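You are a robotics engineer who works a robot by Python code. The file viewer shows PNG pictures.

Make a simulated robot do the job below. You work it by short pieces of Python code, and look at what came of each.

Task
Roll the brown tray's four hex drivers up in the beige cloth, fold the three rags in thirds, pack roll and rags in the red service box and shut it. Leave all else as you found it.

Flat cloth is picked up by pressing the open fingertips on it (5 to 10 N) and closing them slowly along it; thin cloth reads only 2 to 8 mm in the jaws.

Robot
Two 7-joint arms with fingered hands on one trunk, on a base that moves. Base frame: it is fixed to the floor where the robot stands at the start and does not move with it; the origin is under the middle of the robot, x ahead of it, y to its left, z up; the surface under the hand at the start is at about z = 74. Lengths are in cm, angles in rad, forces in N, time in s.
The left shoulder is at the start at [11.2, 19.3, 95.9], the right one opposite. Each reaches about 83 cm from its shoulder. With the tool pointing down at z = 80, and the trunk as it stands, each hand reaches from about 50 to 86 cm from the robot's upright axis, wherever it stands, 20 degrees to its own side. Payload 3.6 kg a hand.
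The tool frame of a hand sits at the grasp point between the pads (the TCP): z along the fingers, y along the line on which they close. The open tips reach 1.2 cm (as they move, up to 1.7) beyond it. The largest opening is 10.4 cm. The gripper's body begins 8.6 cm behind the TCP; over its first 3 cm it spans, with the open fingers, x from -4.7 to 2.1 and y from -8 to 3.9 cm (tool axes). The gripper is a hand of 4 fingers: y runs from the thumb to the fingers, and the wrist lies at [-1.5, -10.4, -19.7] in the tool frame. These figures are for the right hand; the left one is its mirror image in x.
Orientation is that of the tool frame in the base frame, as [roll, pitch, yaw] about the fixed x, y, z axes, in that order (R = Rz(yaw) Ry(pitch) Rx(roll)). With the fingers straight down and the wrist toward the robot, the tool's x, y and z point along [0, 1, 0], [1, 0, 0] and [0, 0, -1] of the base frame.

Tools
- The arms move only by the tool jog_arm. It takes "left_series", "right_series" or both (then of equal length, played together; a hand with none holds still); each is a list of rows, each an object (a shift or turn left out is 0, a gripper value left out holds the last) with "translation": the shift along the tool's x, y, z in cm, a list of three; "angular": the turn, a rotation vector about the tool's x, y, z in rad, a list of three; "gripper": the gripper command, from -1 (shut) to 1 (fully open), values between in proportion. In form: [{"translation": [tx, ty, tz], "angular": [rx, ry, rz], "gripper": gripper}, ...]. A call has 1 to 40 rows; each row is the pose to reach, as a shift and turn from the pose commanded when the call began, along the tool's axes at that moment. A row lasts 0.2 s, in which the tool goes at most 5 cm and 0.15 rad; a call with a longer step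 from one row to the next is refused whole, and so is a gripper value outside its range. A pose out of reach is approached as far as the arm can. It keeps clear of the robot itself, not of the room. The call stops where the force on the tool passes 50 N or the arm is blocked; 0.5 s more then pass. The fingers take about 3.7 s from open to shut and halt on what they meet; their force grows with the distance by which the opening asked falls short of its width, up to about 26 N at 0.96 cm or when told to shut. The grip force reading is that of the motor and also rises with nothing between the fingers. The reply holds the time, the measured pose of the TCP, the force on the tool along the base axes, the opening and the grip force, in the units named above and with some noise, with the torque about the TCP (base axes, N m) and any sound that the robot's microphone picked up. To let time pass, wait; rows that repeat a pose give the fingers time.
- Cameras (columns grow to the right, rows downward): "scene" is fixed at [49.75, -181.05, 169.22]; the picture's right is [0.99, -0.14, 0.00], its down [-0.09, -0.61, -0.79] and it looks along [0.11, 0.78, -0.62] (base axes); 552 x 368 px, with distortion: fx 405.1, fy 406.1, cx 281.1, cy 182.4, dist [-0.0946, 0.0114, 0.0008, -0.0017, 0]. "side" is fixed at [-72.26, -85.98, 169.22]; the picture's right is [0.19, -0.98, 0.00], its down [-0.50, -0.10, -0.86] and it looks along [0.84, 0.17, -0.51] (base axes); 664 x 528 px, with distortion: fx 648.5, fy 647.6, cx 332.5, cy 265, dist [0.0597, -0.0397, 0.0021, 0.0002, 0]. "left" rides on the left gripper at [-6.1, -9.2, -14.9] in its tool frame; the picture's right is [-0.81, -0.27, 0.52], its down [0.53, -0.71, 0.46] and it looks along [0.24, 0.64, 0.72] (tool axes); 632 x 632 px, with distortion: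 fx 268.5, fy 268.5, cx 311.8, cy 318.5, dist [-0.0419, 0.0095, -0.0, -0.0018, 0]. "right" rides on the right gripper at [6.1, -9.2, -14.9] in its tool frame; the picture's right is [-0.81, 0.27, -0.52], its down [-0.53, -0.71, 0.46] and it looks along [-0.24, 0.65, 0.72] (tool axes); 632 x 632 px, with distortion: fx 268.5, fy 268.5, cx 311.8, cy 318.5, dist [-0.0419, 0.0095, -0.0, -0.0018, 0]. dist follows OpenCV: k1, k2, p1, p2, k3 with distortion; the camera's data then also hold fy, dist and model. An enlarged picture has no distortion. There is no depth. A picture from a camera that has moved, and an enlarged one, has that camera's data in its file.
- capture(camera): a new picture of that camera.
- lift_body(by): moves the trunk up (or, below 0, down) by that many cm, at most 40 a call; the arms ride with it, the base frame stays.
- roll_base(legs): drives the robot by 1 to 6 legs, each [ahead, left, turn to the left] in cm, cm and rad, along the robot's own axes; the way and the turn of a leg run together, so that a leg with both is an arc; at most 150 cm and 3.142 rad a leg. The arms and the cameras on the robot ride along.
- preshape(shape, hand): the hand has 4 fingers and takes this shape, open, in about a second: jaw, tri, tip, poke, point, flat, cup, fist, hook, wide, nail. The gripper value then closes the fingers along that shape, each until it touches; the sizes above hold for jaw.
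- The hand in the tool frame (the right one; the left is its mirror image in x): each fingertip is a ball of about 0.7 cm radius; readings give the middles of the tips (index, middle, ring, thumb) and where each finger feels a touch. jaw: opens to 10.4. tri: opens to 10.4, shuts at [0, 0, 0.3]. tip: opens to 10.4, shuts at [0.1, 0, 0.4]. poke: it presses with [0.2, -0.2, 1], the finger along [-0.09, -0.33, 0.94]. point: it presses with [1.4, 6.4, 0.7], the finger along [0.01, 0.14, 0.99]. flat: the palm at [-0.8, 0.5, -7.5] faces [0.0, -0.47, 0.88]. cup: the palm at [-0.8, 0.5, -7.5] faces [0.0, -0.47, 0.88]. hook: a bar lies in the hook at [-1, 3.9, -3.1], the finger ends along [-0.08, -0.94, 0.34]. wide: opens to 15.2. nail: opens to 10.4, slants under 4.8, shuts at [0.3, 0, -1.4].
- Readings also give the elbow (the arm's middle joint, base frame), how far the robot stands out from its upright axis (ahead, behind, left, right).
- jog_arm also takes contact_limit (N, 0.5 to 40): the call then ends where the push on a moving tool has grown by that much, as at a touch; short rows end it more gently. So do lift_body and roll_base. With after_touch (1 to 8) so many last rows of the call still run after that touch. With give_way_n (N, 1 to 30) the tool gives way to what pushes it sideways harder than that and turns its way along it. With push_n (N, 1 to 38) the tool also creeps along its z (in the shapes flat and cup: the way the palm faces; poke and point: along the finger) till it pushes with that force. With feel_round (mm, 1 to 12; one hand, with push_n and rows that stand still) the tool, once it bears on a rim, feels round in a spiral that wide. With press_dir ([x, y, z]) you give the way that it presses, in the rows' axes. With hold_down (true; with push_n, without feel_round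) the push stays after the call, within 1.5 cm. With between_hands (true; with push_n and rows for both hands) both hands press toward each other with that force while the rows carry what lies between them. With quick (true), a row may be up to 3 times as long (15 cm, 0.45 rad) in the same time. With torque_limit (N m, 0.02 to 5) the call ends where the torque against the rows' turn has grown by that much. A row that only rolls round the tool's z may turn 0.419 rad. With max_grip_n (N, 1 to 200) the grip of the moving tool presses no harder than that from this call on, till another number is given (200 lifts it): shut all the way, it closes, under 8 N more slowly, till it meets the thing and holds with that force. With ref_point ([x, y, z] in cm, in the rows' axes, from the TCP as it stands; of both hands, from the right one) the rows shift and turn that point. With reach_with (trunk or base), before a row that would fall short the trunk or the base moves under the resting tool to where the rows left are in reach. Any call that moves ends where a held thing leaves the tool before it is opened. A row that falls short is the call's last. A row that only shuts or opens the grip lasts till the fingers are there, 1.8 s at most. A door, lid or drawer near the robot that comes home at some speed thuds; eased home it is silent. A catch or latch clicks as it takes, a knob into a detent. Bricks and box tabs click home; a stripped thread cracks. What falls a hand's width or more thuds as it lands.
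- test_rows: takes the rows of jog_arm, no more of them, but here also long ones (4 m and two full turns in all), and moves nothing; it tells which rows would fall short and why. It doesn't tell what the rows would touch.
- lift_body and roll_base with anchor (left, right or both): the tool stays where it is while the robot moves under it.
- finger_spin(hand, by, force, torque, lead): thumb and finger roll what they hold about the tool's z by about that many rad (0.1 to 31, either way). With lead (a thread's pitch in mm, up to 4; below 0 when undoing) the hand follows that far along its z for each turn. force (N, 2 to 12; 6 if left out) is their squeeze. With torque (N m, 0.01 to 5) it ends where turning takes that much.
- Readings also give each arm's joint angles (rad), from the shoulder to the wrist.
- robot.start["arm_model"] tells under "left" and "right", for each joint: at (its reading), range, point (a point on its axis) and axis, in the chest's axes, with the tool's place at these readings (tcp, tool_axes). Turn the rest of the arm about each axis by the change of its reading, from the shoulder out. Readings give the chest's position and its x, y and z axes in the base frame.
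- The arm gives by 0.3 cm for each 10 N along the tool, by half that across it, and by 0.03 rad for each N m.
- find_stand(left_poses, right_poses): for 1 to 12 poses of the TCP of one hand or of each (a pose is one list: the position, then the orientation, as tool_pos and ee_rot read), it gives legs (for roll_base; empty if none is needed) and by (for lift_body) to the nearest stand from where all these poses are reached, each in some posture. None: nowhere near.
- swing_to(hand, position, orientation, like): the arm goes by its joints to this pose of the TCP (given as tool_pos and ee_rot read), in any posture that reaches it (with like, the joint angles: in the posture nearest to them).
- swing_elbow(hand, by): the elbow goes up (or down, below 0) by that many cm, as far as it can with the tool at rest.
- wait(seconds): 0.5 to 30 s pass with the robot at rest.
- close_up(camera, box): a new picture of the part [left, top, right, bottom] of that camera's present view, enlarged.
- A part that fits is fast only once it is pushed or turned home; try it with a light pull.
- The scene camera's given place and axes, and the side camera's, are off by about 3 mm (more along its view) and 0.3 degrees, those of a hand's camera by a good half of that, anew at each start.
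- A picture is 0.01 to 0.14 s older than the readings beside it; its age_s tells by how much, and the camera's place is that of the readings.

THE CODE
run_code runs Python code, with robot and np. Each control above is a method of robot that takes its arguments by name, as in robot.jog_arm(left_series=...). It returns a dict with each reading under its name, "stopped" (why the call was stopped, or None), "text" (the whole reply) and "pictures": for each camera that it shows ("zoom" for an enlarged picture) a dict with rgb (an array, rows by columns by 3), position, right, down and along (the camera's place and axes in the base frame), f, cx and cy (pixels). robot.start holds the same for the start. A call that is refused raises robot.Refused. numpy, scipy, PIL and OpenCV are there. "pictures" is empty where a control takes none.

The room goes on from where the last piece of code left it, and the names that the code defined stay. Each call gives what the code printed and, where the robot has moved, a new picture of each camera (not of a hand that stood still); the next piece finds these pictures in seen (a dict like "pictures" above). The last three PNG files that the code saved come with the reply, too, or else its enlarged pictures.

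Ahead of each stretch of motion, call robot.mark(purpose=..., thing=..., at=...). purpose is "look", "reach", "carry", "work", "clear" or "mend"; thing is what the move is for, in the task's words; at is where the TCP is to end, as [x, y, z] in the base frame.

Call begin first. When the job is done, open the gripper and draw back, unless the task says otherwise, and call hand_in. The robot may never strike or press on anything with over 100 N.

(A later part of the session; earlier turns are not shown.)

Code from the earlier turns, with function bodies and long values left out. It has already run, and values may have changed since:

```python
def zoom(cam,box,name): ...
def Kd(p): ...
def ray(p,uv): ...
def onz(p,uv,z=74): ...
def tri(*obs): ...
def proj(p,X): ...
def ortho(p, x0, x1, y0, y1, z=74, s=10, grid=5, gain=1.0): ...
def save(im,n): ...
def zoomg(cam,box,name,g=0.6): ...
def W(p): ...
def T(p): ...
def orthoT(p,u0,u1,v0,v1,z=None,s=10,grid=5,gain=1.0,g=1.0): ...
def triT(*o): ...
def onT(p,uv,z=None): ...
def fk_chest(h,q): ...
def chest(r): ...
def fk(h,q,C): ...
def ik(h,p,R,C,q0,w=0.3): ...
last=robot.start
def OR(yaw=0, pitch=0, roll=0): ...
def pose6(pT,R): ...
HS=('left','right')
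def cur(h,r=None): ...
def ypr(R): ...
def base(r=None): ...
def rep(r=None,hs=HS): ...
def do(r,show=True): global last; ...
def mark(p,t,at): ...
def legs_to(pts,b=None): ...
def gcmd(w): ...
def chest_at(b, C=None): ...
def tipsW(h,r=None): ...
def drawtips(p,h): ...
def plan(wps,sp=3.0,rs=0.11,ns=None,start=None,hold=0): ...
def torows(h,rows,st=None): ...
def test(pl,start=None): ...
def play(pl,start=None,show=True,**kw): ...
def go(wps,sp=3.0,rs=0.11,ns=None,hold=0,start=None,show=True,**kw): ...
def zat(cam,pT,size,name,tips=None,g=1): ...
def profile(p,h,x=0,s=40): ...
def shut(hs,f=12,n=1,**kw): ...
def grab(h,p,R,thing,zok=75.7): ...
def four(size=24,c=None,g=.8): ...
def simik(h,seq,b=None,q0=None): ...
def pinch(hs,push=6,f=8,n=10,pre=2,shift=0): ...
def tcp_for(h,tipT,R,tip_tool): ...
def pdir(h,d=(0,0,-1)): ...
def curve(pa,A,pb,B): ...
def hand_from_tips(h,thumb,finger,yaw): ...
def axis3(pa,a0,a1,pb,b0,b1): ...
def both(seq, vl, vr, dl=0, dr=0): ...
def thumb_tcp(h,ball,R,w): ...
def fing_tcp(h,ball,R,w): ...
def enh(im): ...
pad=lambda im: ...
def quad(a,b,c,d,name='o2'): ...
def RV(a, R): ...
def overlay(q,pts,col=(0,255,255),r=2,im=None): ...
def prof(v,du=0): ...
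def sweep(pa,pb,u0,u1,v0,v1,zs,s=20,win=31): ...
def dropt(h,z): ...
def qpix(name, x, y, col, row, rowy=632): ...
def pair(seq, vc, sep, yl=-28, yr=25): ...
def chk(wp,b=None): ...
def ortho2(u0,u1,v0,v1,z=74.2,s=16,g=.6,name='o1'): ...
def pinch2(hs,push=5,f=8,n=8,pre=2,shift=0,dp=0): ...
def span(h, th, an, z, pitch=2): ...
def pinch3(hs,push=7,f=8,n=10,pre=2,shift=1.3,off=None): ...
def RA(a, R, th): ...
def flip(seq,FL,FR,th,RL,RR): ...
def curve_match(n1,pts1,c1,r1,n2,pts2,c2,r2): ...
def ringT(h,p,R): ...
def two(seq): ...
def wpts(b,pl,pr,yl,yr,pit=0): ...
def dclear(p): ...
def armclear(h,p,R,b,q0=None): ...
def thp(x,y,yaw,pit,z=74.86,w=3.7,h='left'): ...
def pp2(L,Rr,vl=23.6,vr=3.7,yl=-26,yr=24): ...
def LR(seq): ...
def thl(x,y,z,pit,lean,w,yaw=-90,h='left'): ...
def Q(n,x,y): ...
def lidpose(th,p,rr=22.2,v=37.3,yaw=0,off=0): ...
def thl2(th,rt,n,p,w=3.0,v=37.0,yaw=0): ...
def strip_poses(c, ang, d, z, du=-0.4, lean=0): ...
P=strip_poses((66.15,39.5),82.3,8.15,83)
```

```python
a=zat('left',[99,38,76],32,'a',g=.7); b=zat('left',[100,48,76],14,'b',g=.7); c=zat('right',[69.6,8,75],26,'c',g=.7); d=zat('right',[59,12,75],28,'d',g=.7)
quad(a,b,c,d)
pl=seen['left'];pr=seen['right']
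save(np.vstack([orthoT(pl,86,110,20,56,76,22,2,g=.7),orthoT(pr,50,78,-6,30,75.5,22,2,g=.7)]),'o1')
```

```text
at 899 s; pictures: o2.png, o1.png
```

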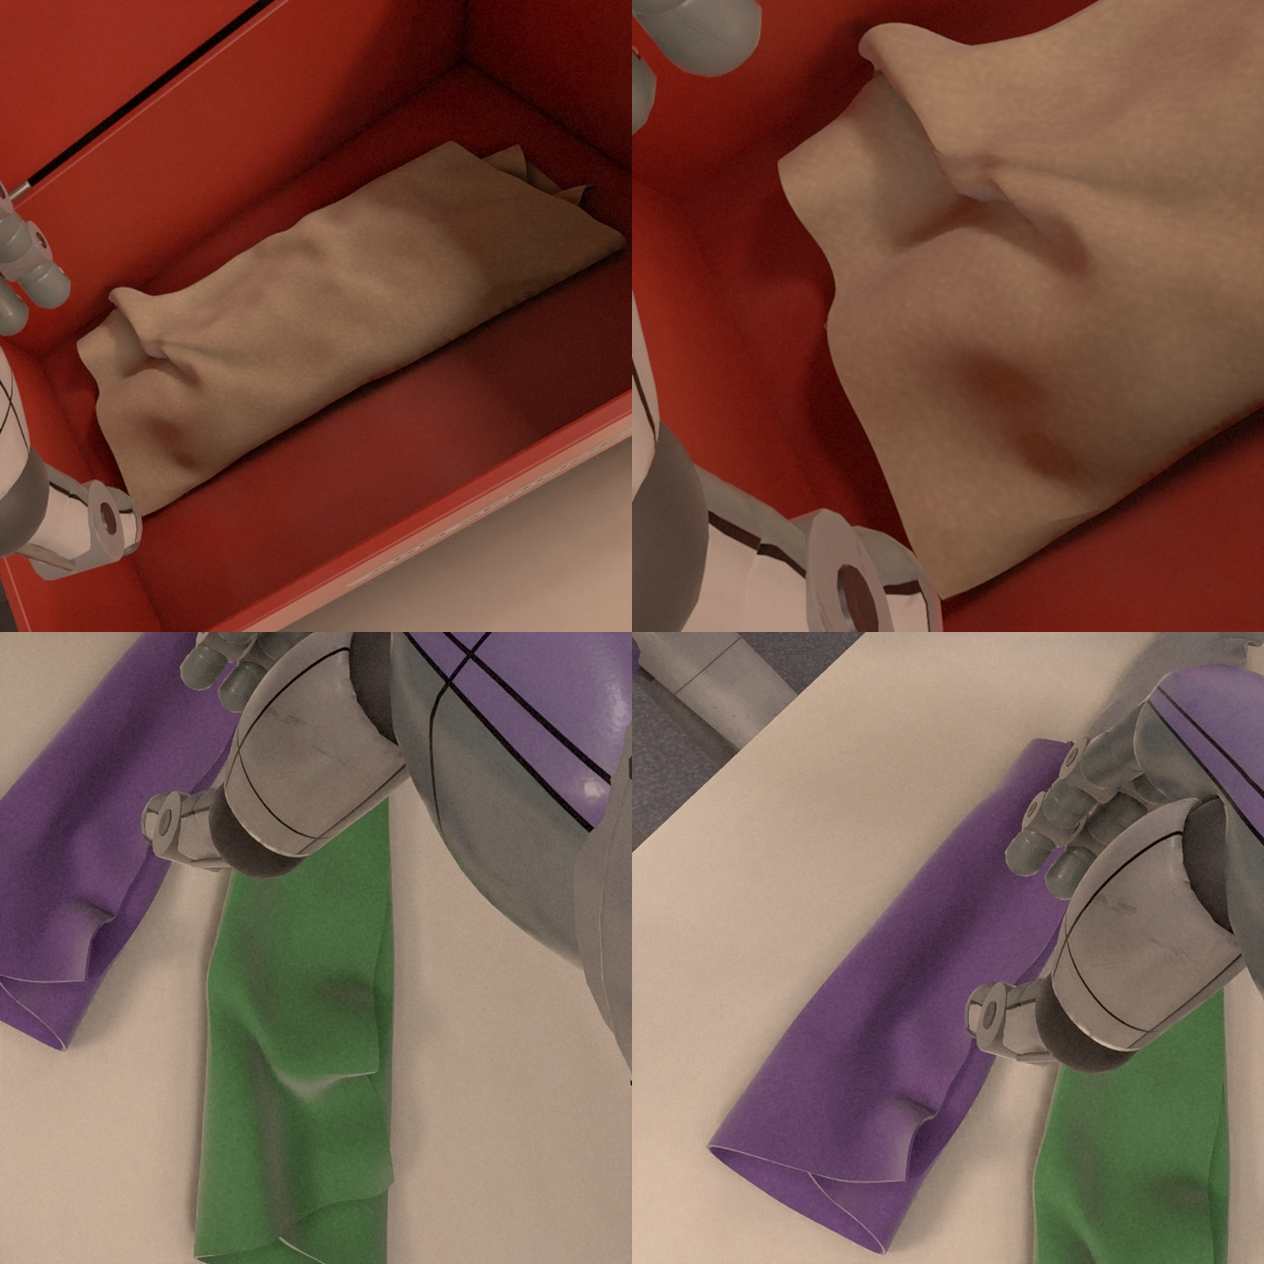

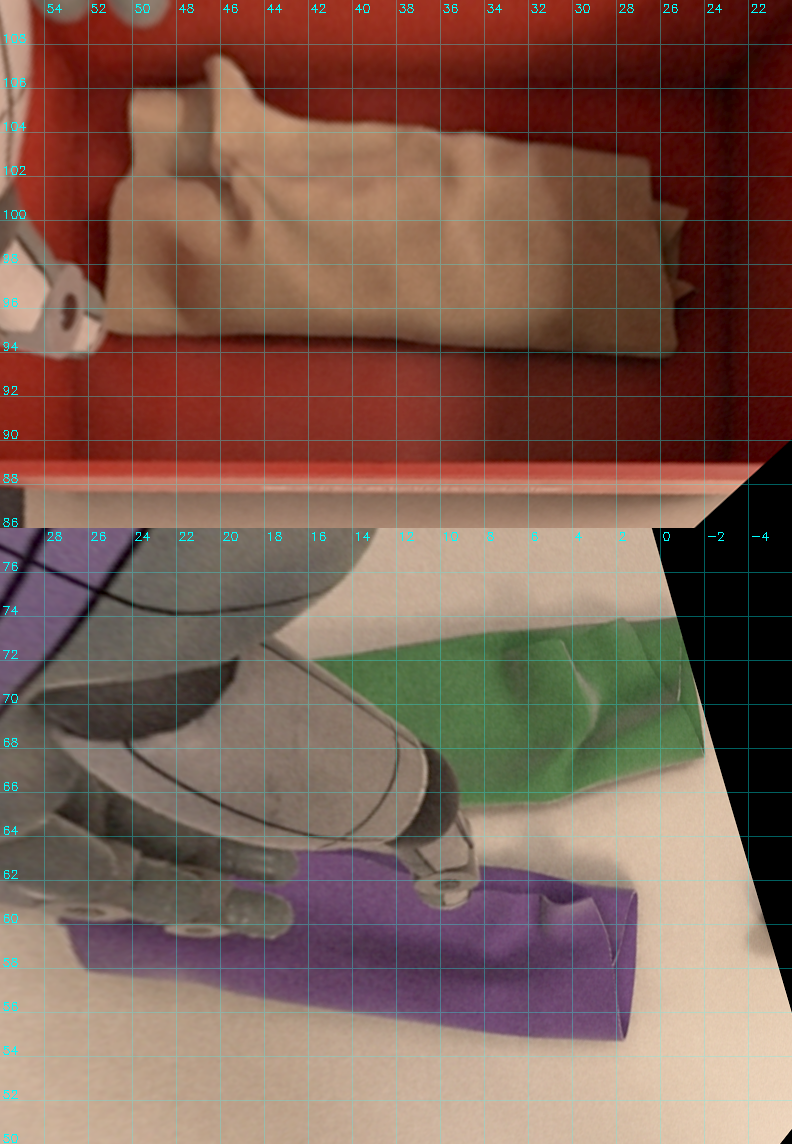

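```python
P=strip_poses((66.15,39.5),82.3,8.15,80.5,lean=4)
wp={'left':[((83,47.5,92.5),OR(-48),5.2),P['left']+(4.3,)],'right':[((62.5,20,83),RV(10,OR(88)),4.1),P['right']+(4.3,)]}
chk(wp)
mark('reach','grey rag',P['left'][0])
r=go(wp,sp=3.5,rs=.12)
a=zat('left',[67,46,75.5],20,'a',g=.6); b=zat('right',[65,33,75.5],20,'b',g=.6); c=zat('scene',[66,39,76],30,'c',g=.7); d=zat('side',[66,39,76],36,'d',g=.7)
for q in (a,b,c,d):
    q['im']=overlay(q,np.vstack([dropt(h,75.2) for h in HS]),r=3)
quad(a,b,c,d)
ortho2(56,78,24,55,75.2,20,.6)
```

```text
l [83.  47.5 92.5] [-48.  -0.   0.] q [ 1.66  0.96 -0.64  1.78  1.48 -1.46 -0.19] err 0.0 0.00 elb [55. 69. 98.] wr [ 77.  56. 112.]
  l [66.85 47.63 80.5 ] [-98.  -0.  -4.] q [ 1.21  1.18 -0.62  2.01  1.88 -1.45 -1.03] err 0.0 0.00 elb [46. 72. 96.] wr [ 71.  58. 100.]
  r [62.5 20.  83. ] [88. -0. 10.] q [ 1.61  0.87 -1.07  2.28  1.63 -1.24 -0.2 ] err 0.0 0.00 elb [ 57. -17.  95.] wr [ 67.  10. 102.]
  r [64.66 31.48 80.5 ] [82. -0.  4.] q [ 1.62  0.49 -1.21  2.17  1.2  -1.25  0.11] err 0.0 0.00 elb [62. -7. 92.] wr [ 66.  21. 100.]
t 903.0 stopped: None | base [28.11 25.12  0.17] chest z 107.24
  l [66.78 47.69 80.51] ypr [-97.6  -0.1  -3.9] w 4.3 gf 0.0 F [-0.05 -0.44  0.1 ] elb [46. 72. 97.] q [ 1.22  1.19 -0.63  2.01  1.89 -1.45 -1.03]
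  r [64.68 31.48 80.55] ypr [82.3 -0.   4. ] w 4.27 gf 0.1 F [ 0.02 -0.63  0.9 ] elb [62. -7. 92.] q [ 1.65  0.5  -1.23  2.17  1.21 -1.23  0.12]
  > ["left joints allow a turn about the tool's z of: [2.618, -1.222]", "right joints allow a turn about the tool's z of: [2.443, -3.316]"]
at 903 s; pictures: scene, right, left, side, o2.png, o1.png
```

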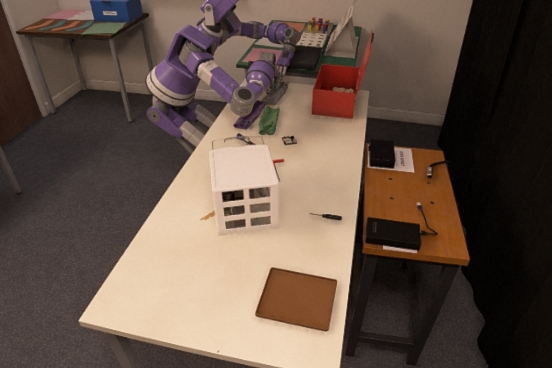

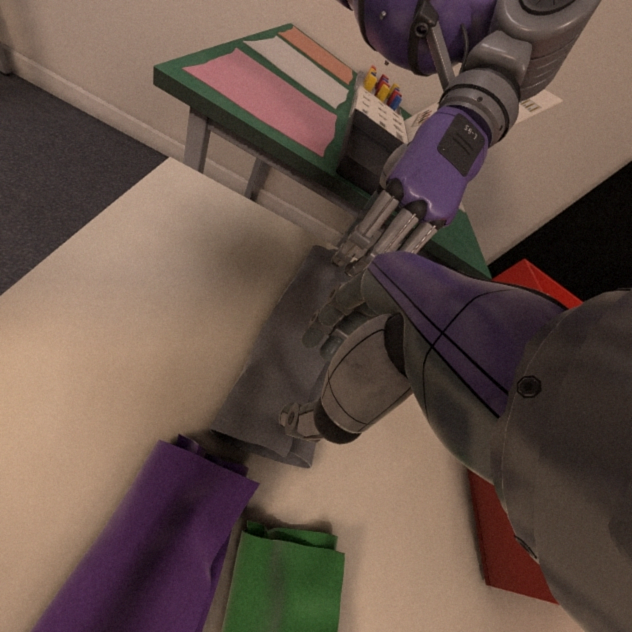

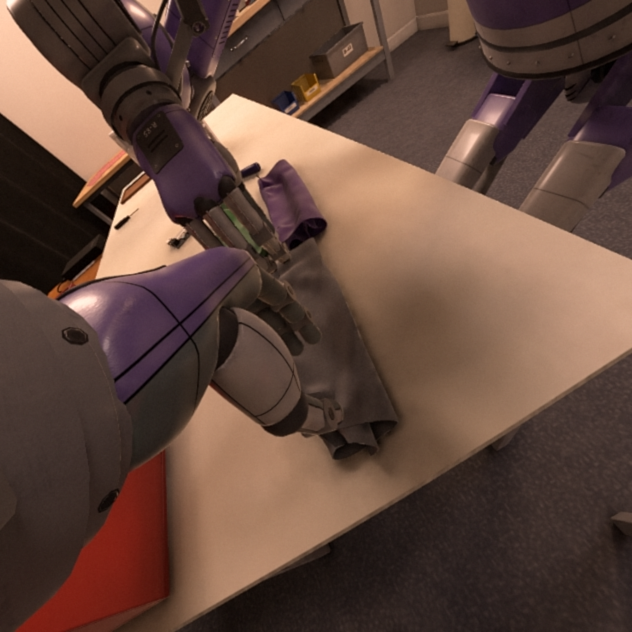

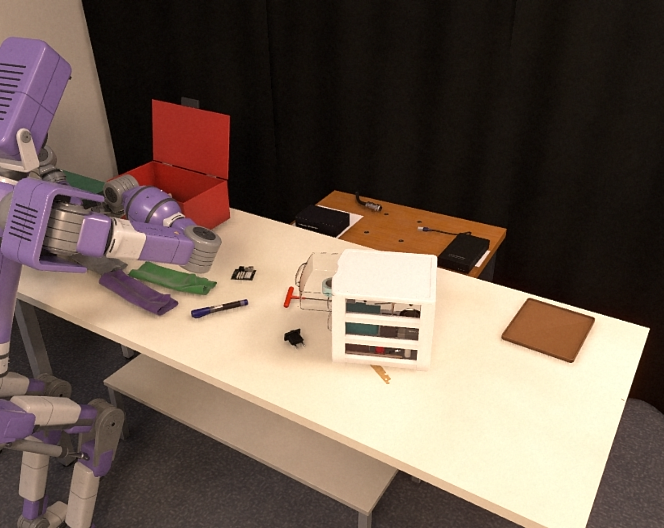

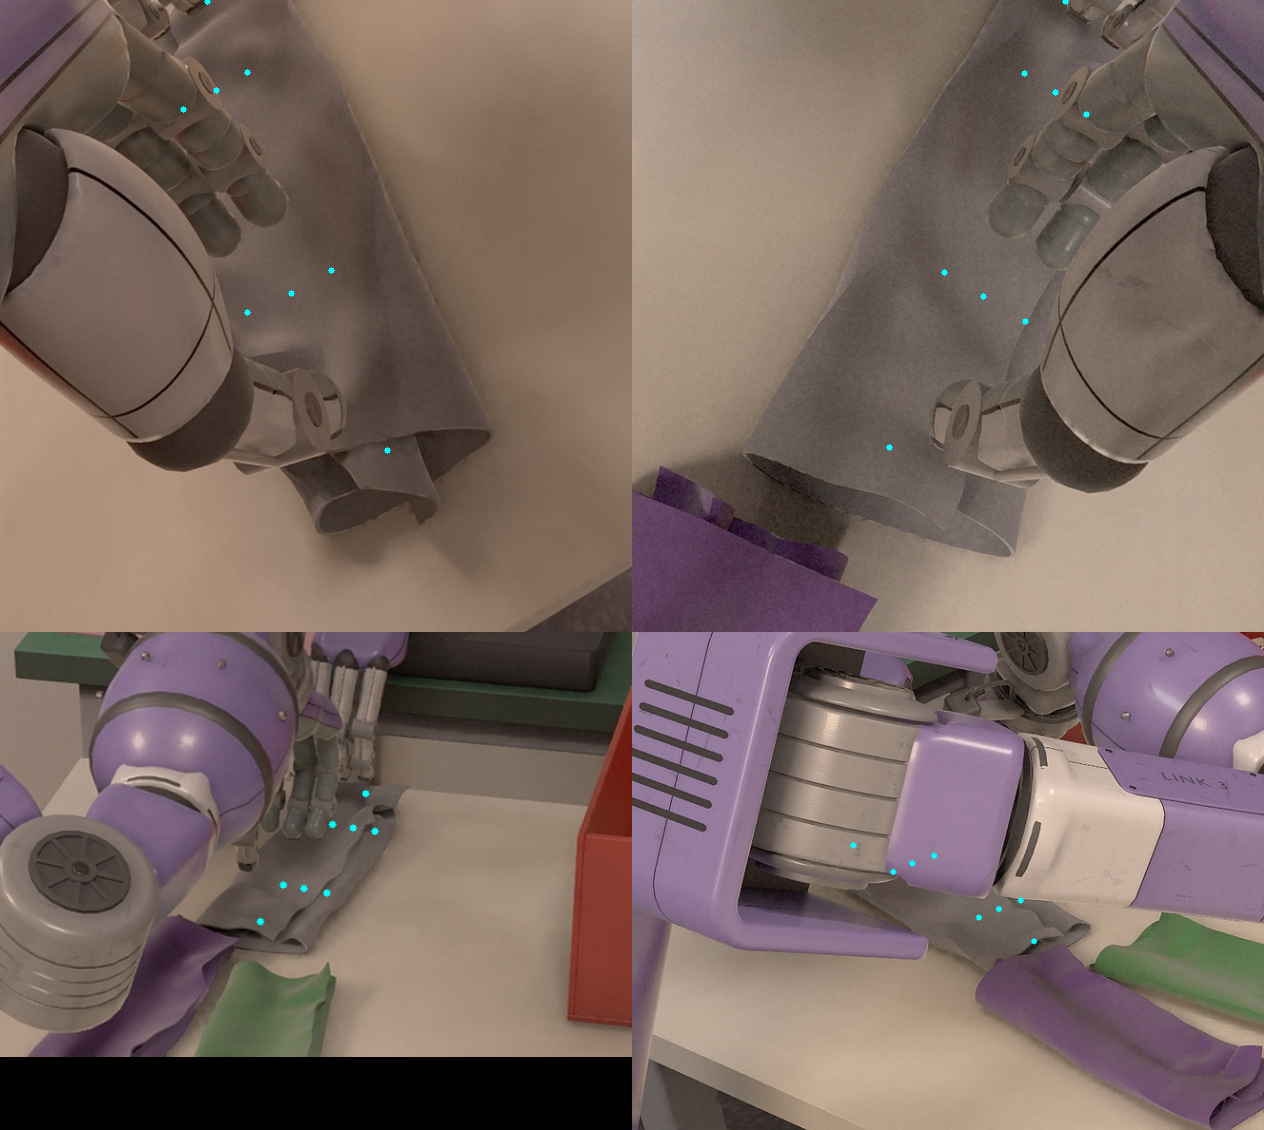

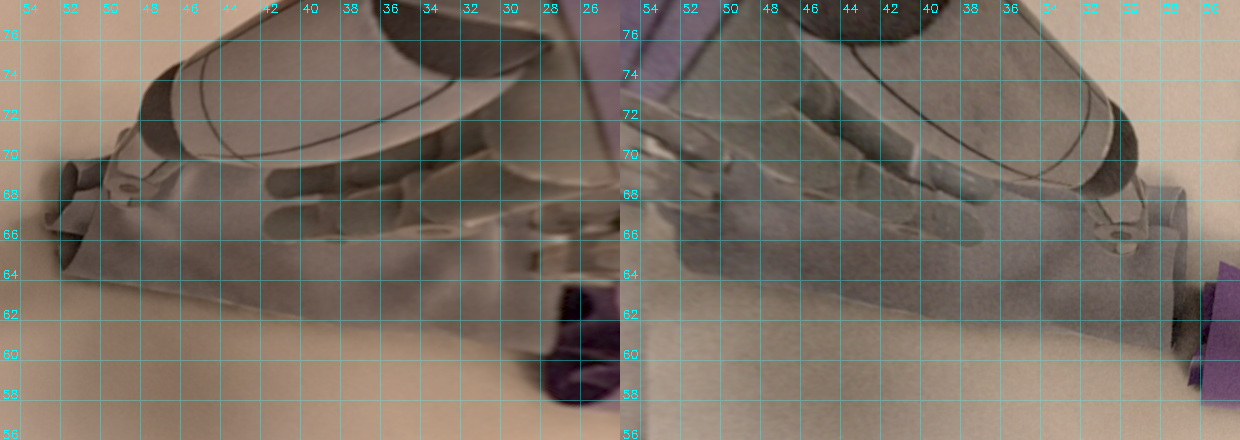

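```python
cg=(66.15,39.5);ang=82.3
PL=strip_poses(cg,ang,6.8,75.9,lean=4)['left'];PR=strip_poses(cg,ang,7.9,75.9,lean=4)['right']
FL=strip_poses(cg,ang,6.8-2.05,75.4,lean=4)['left'];FR=strip_poses(cg,ang,7.9-2.05,75.4,lean=4)['right']
pl_=plan({'left':[PL+(4.3,),FL+(0,)],'right':[PR+(4.3,),FR+(0,)]},ns=[3,4])
t=robot.test_rows(**{h+'_series':torows(h,rows,None) for h,rows in pl_.items()})
print(t['text'])
```

```text
every row is in reach
left fingertips at the last pose, as now bent (base frame): [[75.7, 16.1, 75.1], [77.2, 15.3, 74.9], [78.7, 14.4, 75.1], [79.0, 21.0, 75.1]]
right fingertips at the last pose, as now bent (base frame): [[73.4, 11.9, 75.0], [74.9, 11.0, 74.9], [76.4, 10.2, 75.2], [71.2, 6.5, 75.1]]
at 903 s; pictures: scene, side
```

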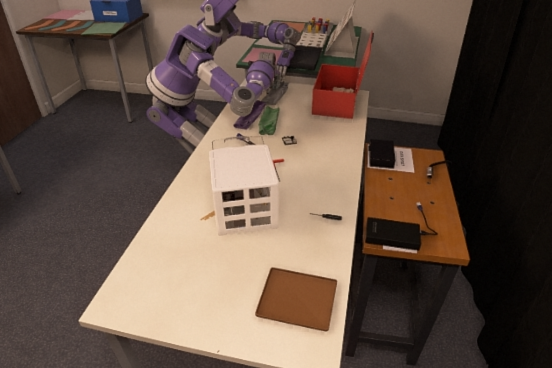

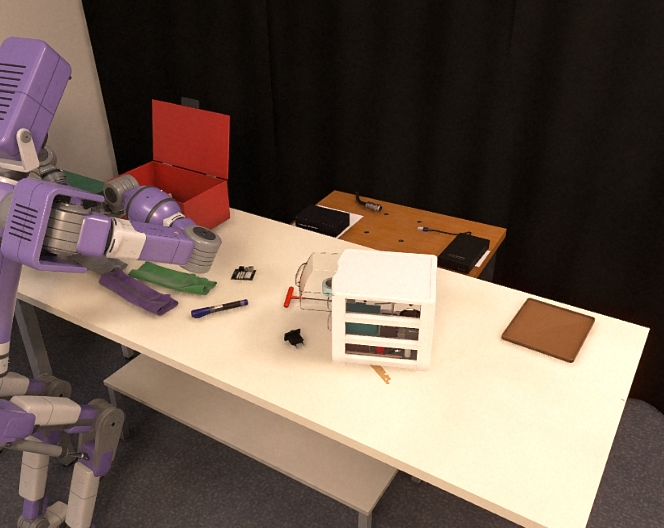

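```python
mark('reach','grey rag',PL[0])
r=go({'left':[PL+(4.3,)],'right':[PR+(4.3,)]},sp=1.6)
if not r['stopped']:
    r=pinch3(HS,push=7,n=10,shift=2.05)
    a=zat('left',[67,46,75.5],18,'a',g=.6); b=zat('right',[65,33,75.5],18,'b',g=.6)
    if not r['stopped']:
        mark('carry','grey rag',cur('left')[0]+[0,0,5])
        r=go({h:[(cur(h)[0]+[0,0,.6],None,0),(cur(h)[0]+[0,0,5],None,0)] for h in HS},ns=[2,4],max_grip_n=12)
    c=zat('left',[67,44,78],22,'c',g=.6); d=zat('right',[65,35,78],22,'d',g=.6)
    quad(a,b,c,d)
    e=zat('scene',[66,39,78],26,'e',g=.7); save(e['im'],'o1')
```

```text
t 904.4 stopped: None | base [28.11 25.12  0.17] chest z 107.24
  l [66.67 46.24 75.92] ypr [-98.   -0.1  -4. ] w 4.3 gf 0.0 F [-0.31 -0.33  0.6 ] elb [47. 72. 94.] q [ 1.15  1.13 -0.68  1.99  1.79 -1.38 -1.07]
  r [64.6  31.75 75.88] ypr [82.3  0.1  4.1] w 4.27 gf 0.0 F [ 0.05 -0.41  1.1 ] elb [61. -7. 90.] q [ 1.56  0.51 -1.28  2.12  1.12 -1.15  0.07]
  > ["left joints allow a turn about the tool's z of: [2.618, -1.396]", "right joints allow a turn about the tool's z of: [1.396, -3.316]"]
t 907.7 stopped: None | base [28.11 25.12  0.17] chest z 107.24
  l [66.35 44.2  75.22] ypr [-97.8   0.2  -4. ] w 1.84 gf 7.9 F [0.64 0.88 6.7 ] elb [47. 71. 93.] q [ 1.15  1.09 -0.7   2.02  1.74 -1.36 -1.02]
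  r [64.84 33.83 75.22] ypr [82.3  0.3  3.9] w 1.34 gf 8.4 F [ 0.84 -0.54  7.7 ] elb [61. -5. 90.] q [ 1.55  0.44 -1.3   2.06  1.08 -1.15  0.07]
  > ["left joints allow a turn about the tool's z of: [2.618, -1.396]", "right joints allow a turn about the tool's z of: [1.396, -3.316]"]
t 910.0 stopped: None | base [28.11 25.12  0.17] chest z 107.24
  l [66.33 44.17 80.02] ypr [-98.    0.1  -4.2] w 0.88 gf 12.1 F [-0.25 -0.2   0.2 ] elb [48. 71. 95.] q [ 1.23  1.11 -0.65  2.06  1.82 -1.44 -0.93]
  r [64.86 33.8  79.95] ypr [82.3  0.1  4. ] w 0.54 gf 11.8 F [ 0.01 -0.32  0.6 ] elb [63. -5. 92.] q [ 1.63  0.42 -1.24  2.11  1.17 -1.24  0.13]
  > ["left joints allow a turn about the tool's z of: [2.618, -1.047]", "right joints allow a turn about the tool's z of: [2.443, -3.316]"]
at 910 s; pictures: scene, right, left, side, o2.png, o1.png
```

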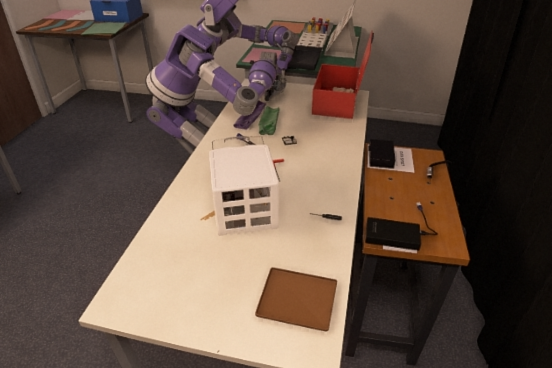

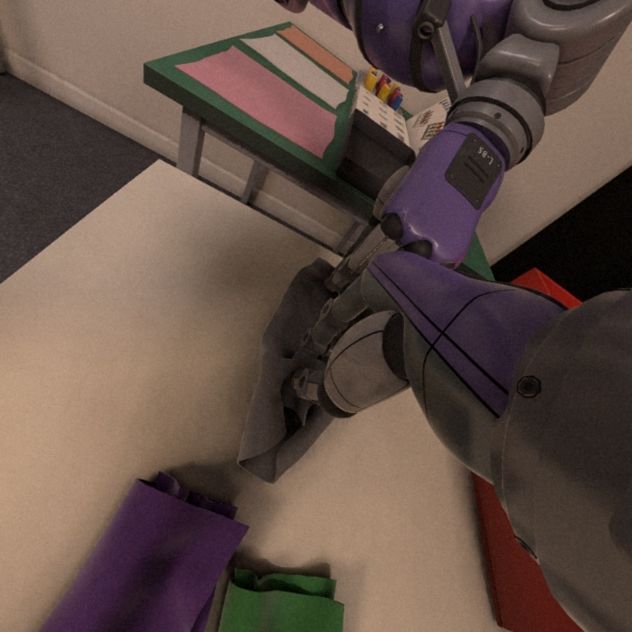

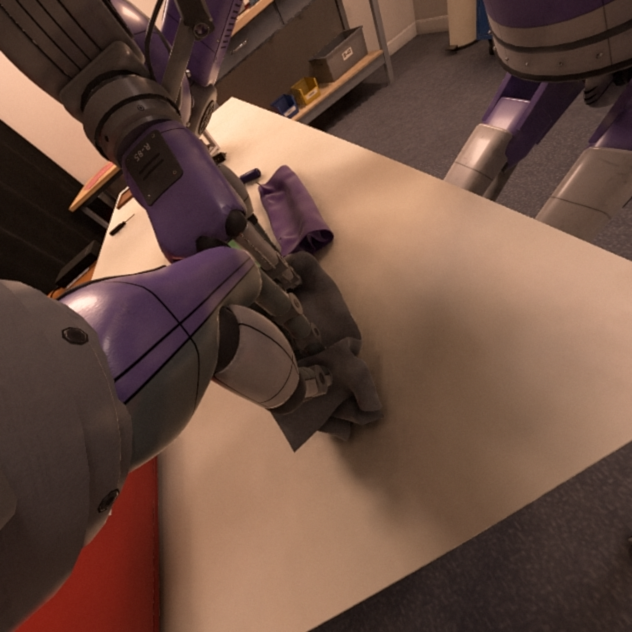

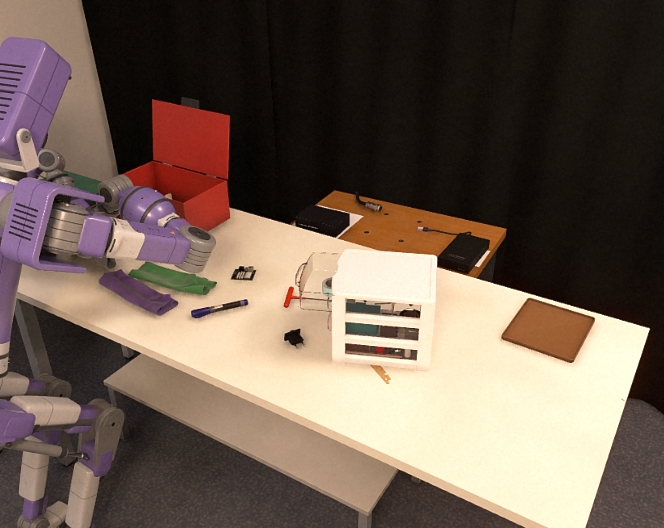

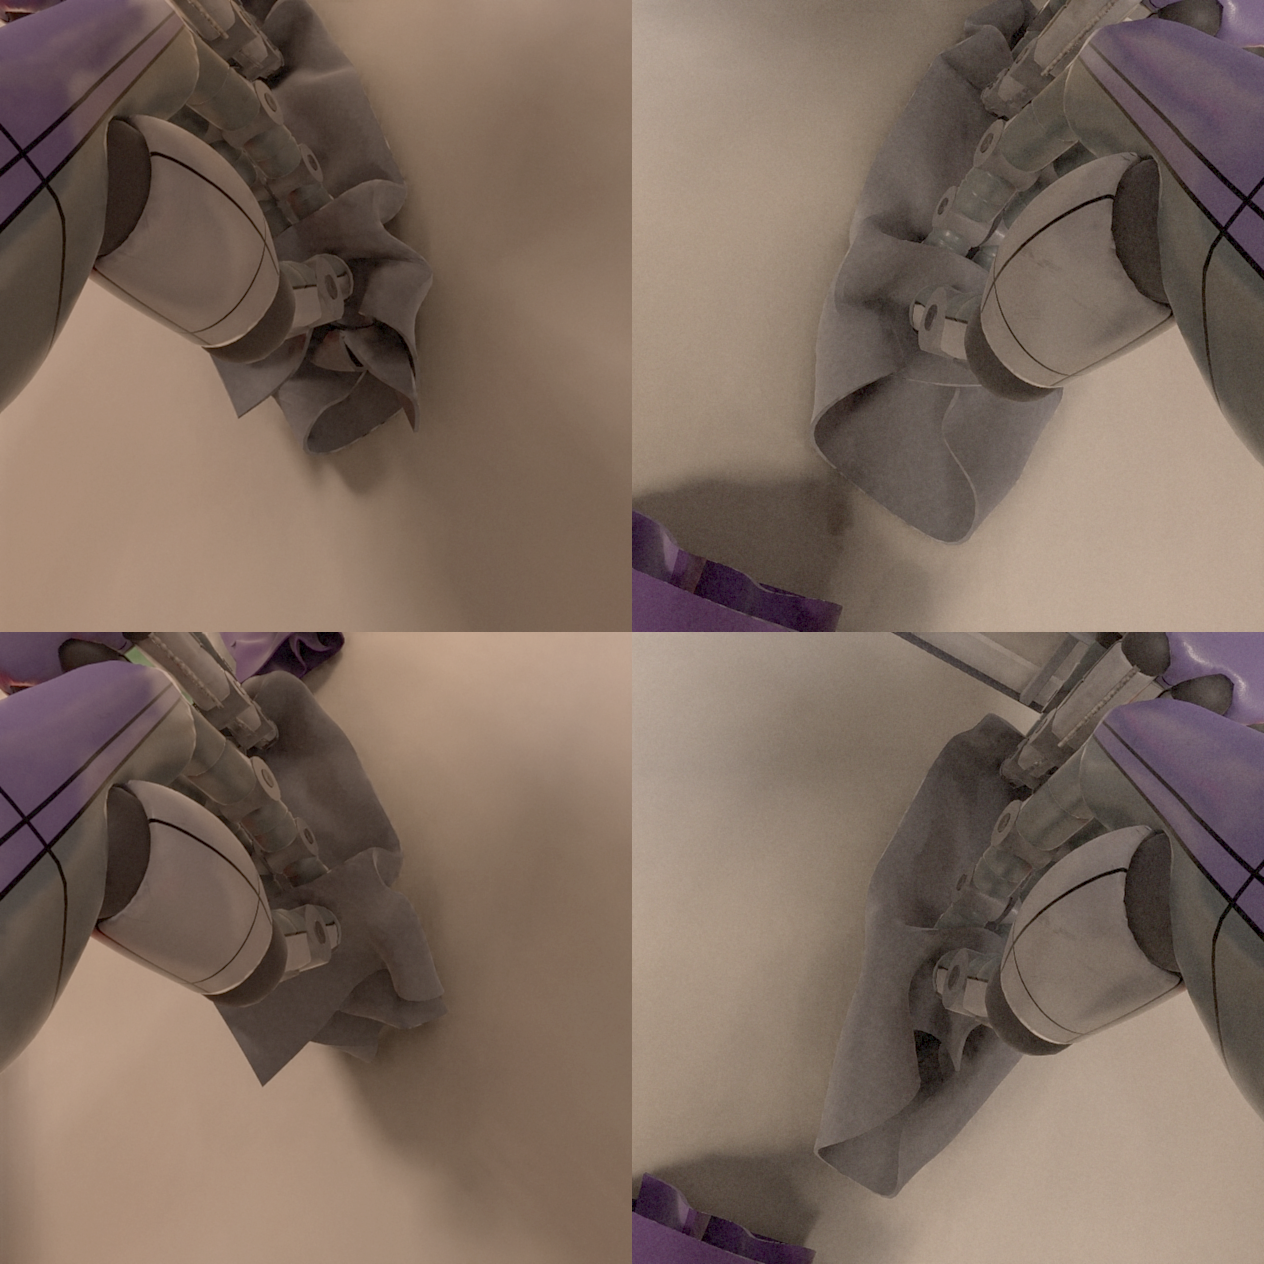

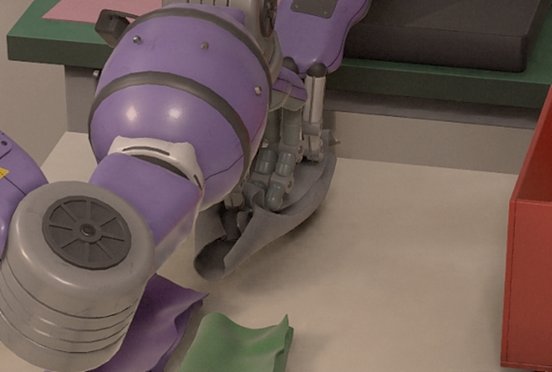

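```python
a=zat('left',[66.5,46.5,78],12,'a',g=.45); b=zat('right',[64.5,30.5,78],12,'b',g=.45); c=zat('scene',[66,35,78],14,'c',g=.5); d=zat('side',[66,37,78],22,'d',g=.6)
def st(q):
    im=q['rgb'].astype(float);lo,hi=np.percentile(im,.5),np.percentile(im,97);q['im']=(255*np.clip((im-lo)/(hi-lo),0,1)**.65).astype(np.uint8);return q
quad(st(a),st(b),st(c),st(d))
print(last['text'])
```

```text
time: 910.0
left_tool_pos: [77.55, 18.36, 80.02]
left_ee_rot: [3.14, 0.073, -0.494]
left_ft_force: [-0.3, -0.1, 0.2]
left_wrist_torque: [0.02, -0.06, 0.02]
left_gripper_width: 0.88
left_finger_force: 12.1
left_shape: jaw
left_fingertips: [[-0.59, 0.98, 0.3], [1.12, 0.97, 0.29], [2.75, 0.6, -0.01], [-0.26, -0.64, 0.13]]
left_joint angles: [1.229, 1.107, -0.648, 2.065, 1.817, -1.44, -0.929]
left_elbow: [69.6, 50.2, 94.8]
right_tool_pos: [72.56, 9.15, 79.95]
right_ee_rot: [3.14, -0.07, 2.653]
right_ft_force: [-0.1, -0.3, 0.6]
right_wrist_torque: [0.0, -0.01, -0.01]
right_gripper_width: 0.54
right_finger_force: 11.8
right_shape: jaw
right_fingertips: [[0.66, 0.89, 0.26], [-1.11, 0.81, 0.28], [-2.72, 0.52, -0.02], [0.05, -0.49, 0.08]]
right_joint angles: [1.632, 0.421, -1.237, 2.114, 1.166, -1.237, 0.133]
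right_elbow: [57.4, -26.2, 91.6]
left joints allow a turn about the tool's z of: [2.618, -1.047]
right joints allow a turn about the tool's z of: [2.443, -3.316]
trunk travel left (down, up): [-29.0, 24.6]
robot x, y, heading: [35.09, 13.78, -0.352]
stands out: [48.0, 29.0, 54.0, 36.0]
chest position: [41.8, 10.96, 107.24]
chest axes: [[0.7715, -0.2825, -0.5701], [0.3439, 0.939, 0.0], [0.5353, -0.1961, 0.8216]]
at 910 s; pictures: o2.png
```

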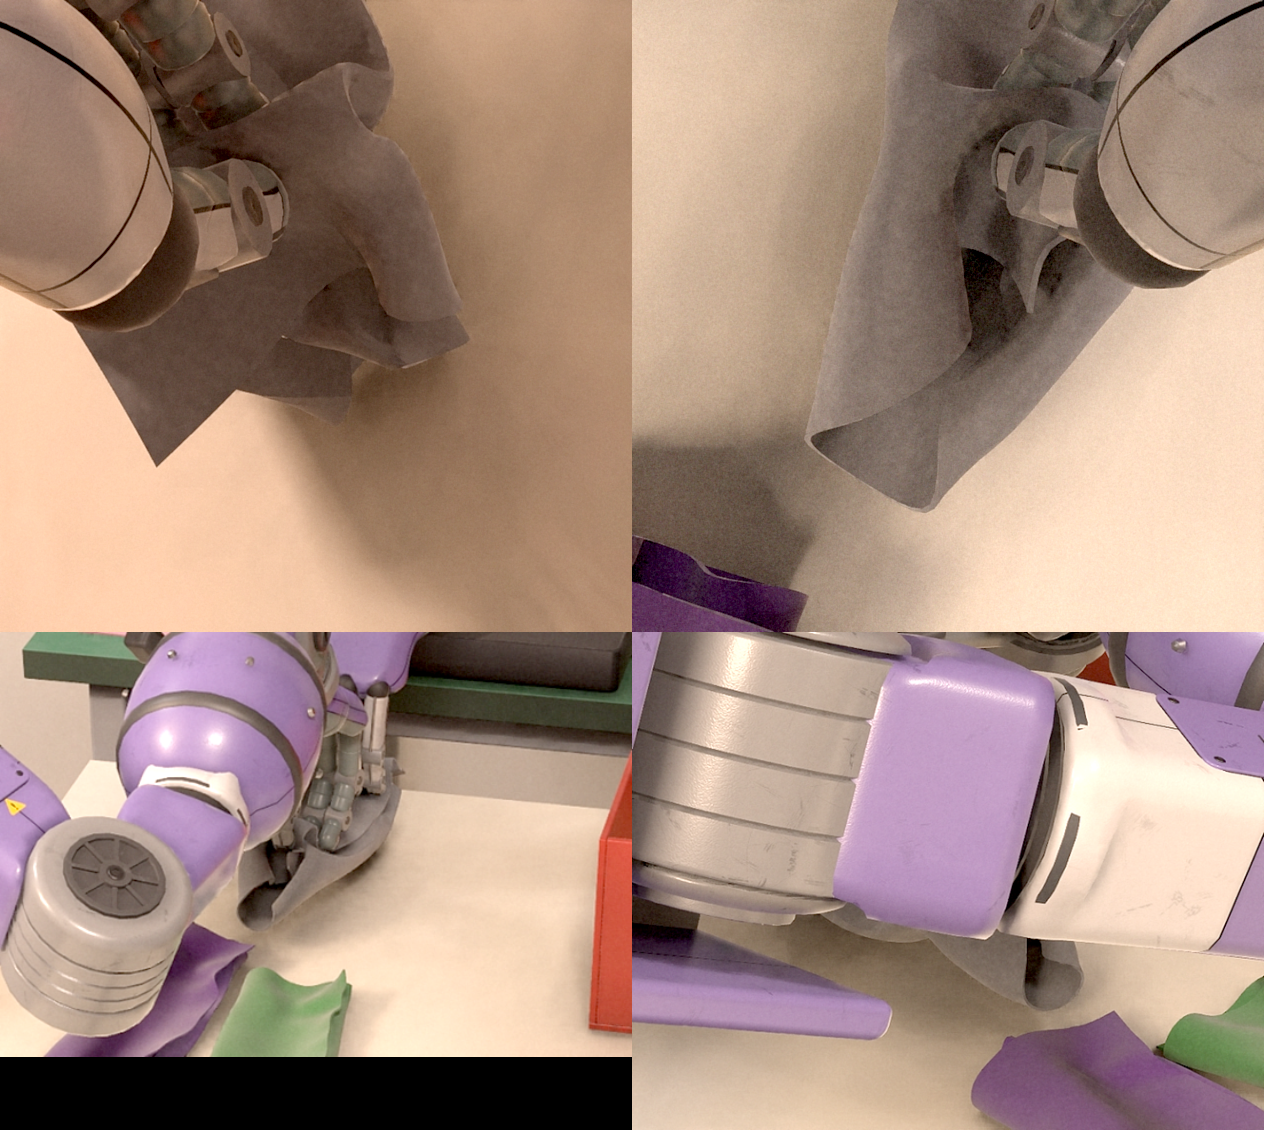

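```python
def pair(m,ang,z,lean,sep):
    o=strip_poses(m,ang,sep/2,z,du=0,lean=lean);return o
def pairwp(L,sep,w=0):
    return {h:[pair(m,a,z,l,sep)[h]+(w,) for m,a,z,l in L] for h in HS}
sep=np.linalg.norm(cur('left')[0]-cur('right')[0]);print(sep)
L=[((69,38.8),83.5,89,4),((79,38),87,94.8,3),((90,37.2),90,94.8,2),((92.5,37),90,90,2),((92.3,37),90,82,2)]
wp=pairwp(L,sep);chk(wp)
mark('carry','grey rag',wp['left'][-1][0])
r=go(wp,sp=3.2,max_grip_n=12)
a=zat('left',[92,44,78],24,'a',g=.5); b=zat('right',[92,30,78],24,'b',g=.5); c=zat('scene',[95,37,88],34,'c',g=.7); d=zat('side',[92,37,90],40,'d',g=.7)
quad(a,b,c,d)
```

```text
10.475165869808457
  l [69.59 44.   89.  ] [-96.  -0.  -4.] q [ 1.5   1.01 -0.62  1.97  1.92 -1.63 -0.78] err 0.0 0.00 elb [52. 70. 97.] wr [ 74.  54. 109.]
  l [79.27 43.23 94.8 ] [-93.  -0.  -3.] q [ 1.81  0.76 -0.71  1.54  1.83 -1.79 -0.81] err 0.0 0.00 elb [ 60.  64. 100.] wr [ 82.  54. 114.]
  l [90.   42.44 94.8 ] [-90.  -0.  -2.] q [ 2.04  0.49 -0.83  0.9   1.67 -1.79 -1.1 ] err 0.0 0.00 elb [ 65.  57. 104.] wr [ 92.  53. 114.]
  l [92.5  42.24 90.  ] [-90.  -0.  -2.] q [ 2.03  0.4  -0.87  0.69  1.62 -1.73 -1.27] err 0.0 0.00 elb [ 66.  54. 104.] wr [ 95.  53. 110.]
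  l [92.3  42.24 82.  ] [-90.  -0.  -2.] q [ 1.89  0.41 -0.88  0.7   1.6  -1.62 -1.35] err 0.0 0.00 elb [66. 55. 99.] wr [ 94.  53. 102.]
  r [68.41 33.6  89.  ] [84. -0.  4.] q [ 1.82  0.37 -1.09  2.    1.41 -1.36  0.08] err 0.0 0.00 elb [66. -3. 97.] wr [ 70.  23. 109.]
  r [78.73 32.77 94.8 ] [87. -0.  3.] q [ 1.97  0.26 -1.    1.53  1.58 -1.47 -0.3 ] err 0.0 0.00 elb [ 68.   0. 101.] wr [ 81.  22. 114.]
  r [90.   31.96 94.8 ] [90. -0.  2.] q [ 2.12  0.02 -0.98  0.76  1.61 -1.53 -0.85] err 0.0 0.00 elb [ 68.   7. 106.] wr [ 92.  22. 114.]
  r [92.5  31.76 90.  ] [90. -0.  2.] q [ 2.12 -0.08 -0.99  0.45  1.6  -1.48 -1.06] err 0.0 0.00 elb [ 68.  11. 106.] wr [ 95.  21. 110.]
  r [92.3  31.76 82.  ] [90. -0.  2.] q [ 1.98 -0.07 -1.02  0.48  1.57 -1.37 -1.13] err 0.0 0.00 elb [ 68.  10. 101.] wr [ 94.  21. 102.]
t 914.0 stopped: None | base [28.11 25.12  0.17] chest z 107.29
  l [92.3  42.33 81.98] ypr [-90.1  -0.1  -1.9] w 0.86 gf 11.7 F [-0.18 -0.39  0.4 ] elb [66. 54. 99.] q [ 1.87  0.4  -0.81  0.7   1.54 -1.64 -1.35]
  r [92.29 31.74 81.95] ypr [90. -0.  2.] w 0.48 gf 12.4 F [ 0.2  -0.25  0.8 ] elb [ 68.  10. 103.] q [ 2.05 -0.04 -1.38  0.48  1.93 -1.28 -1.14]
  > ["left joints allow a turn about the tool's z of: [0.175, -3.491]", "right joints allow a turn about the tool's z of: [2.443, 0.0]"]
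at 915 s; pictures: scene, right, left, side, o2.png
```

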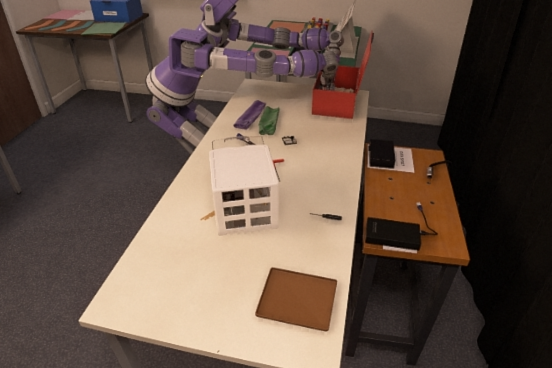

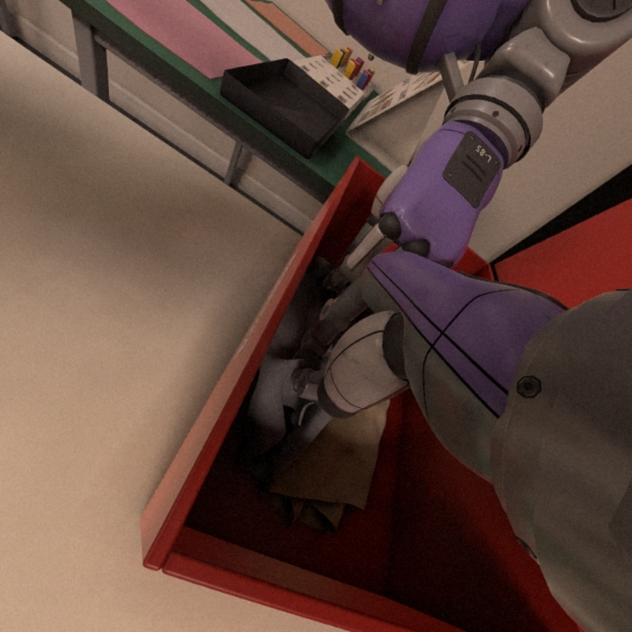

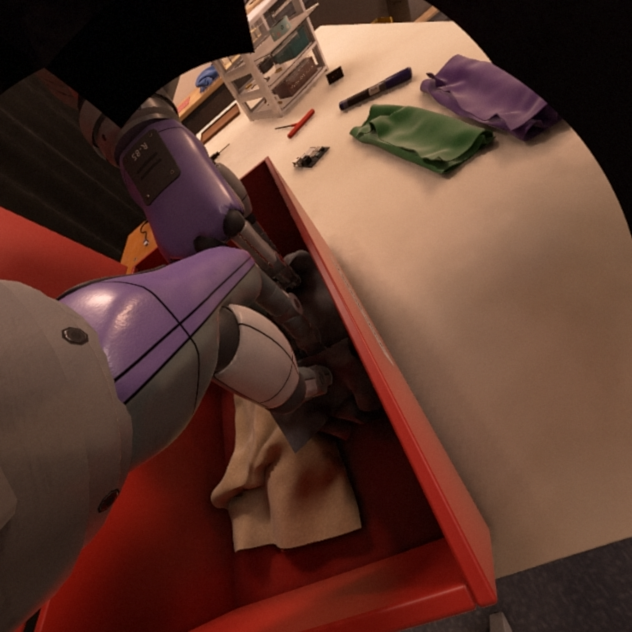

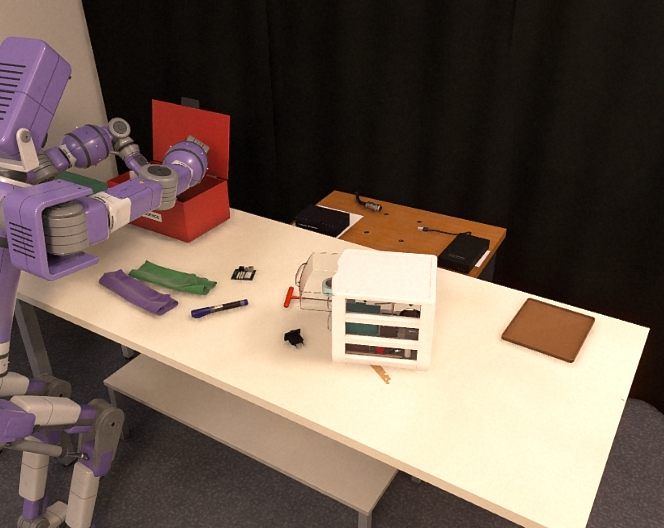

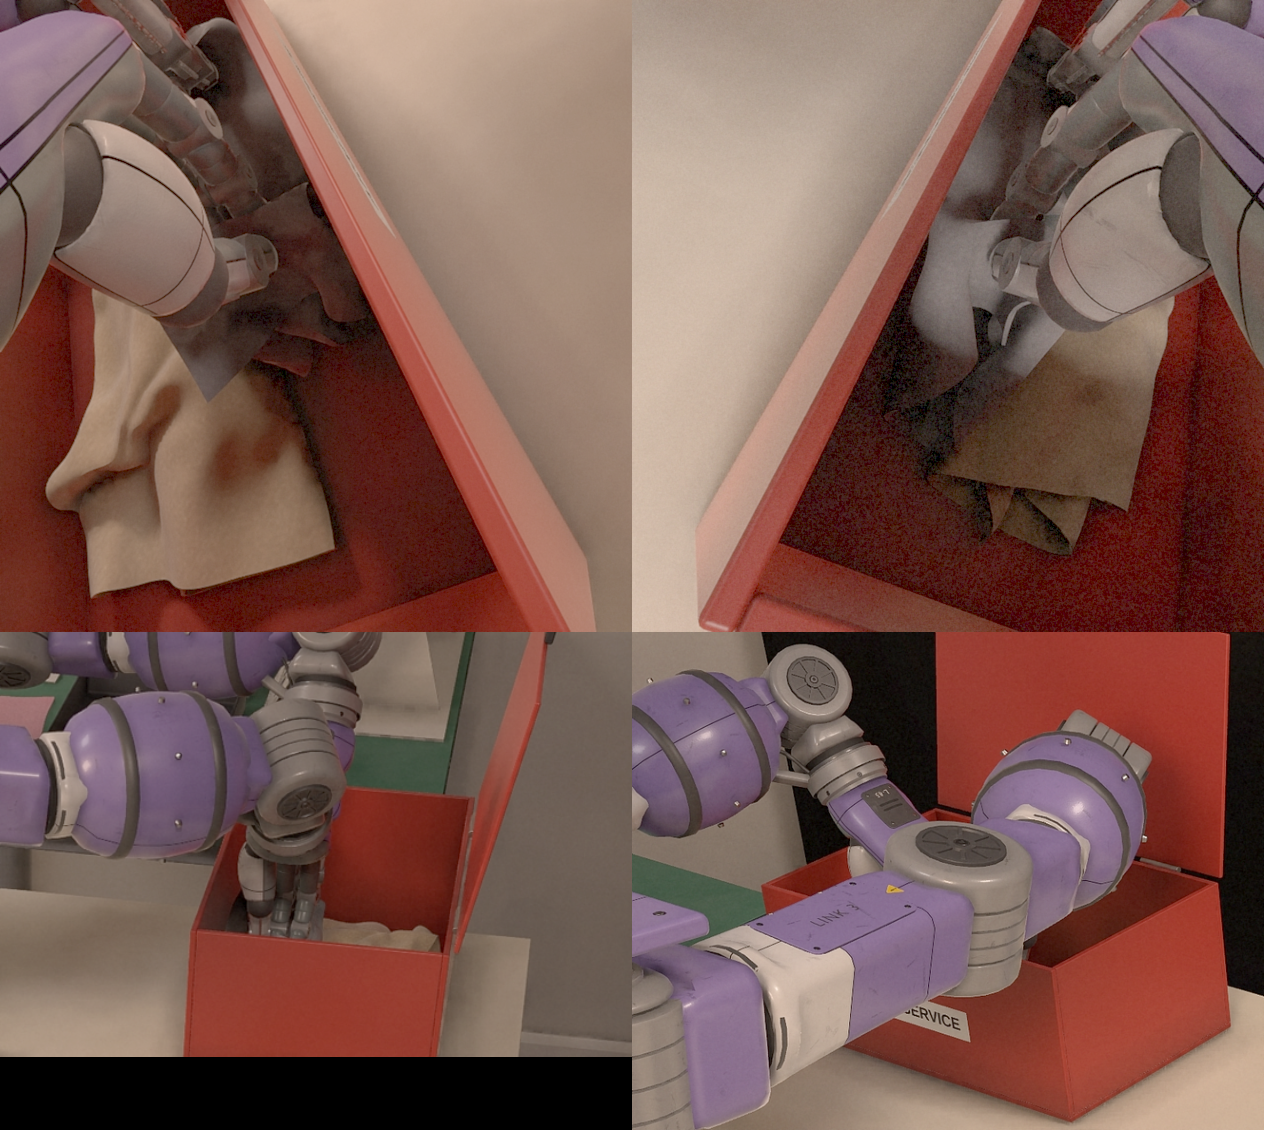

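```python
wp=pairwp([((91.8,37.3),90,79.5,1.5),((91.6,37.3),90,76.6,1)],sep)
mark('carry','grey rag',wp['left'][-1][0])
r=go(wp,sp=1.2,contact_limit=4,max_grip_n=12)
a=zat('left',[92,44,76],20,'a',g=.4); b=zat('right',[92,30,76],20,'b',g=.4); c=zat('scene',[91,25,90],22,'c',g=.7); d=zat('side',[90,50,90],24,'d',g=.7)
quad(a,b,c,d)
```

```text
t 918.1 stopped: None | base [28.11 25.12  0.17] chest z 107.23
  l [91.56 42.57 76.61] ypr [-90.    0.3  -1.3] w 0.86 gf 12.0 F [-0.33 -0.55  1.  ] elb [65. 55. 96.] q [ 1.78  0.43 -0.86  0.73  1.58 -1.54 -1.41]
  r [91.61 32.08 76.64] ypr [89.8  0.2  1. ] w 0.48 gf 12.3 F [ 0.14 -0.38  1.6 ] elb [ 68.   9. 100.] q [ 1.95 -0.02 -1.37  0.54  1.88 -1.19 -1.16]
  > ["left joints allow a turn about the tool's z of: [0.175, -3.491]", "right joints allow a turn about the tool's z of: [2.443, 0.0]"]
at 918 s; pictures: scene, right, left, side, o2.png
```

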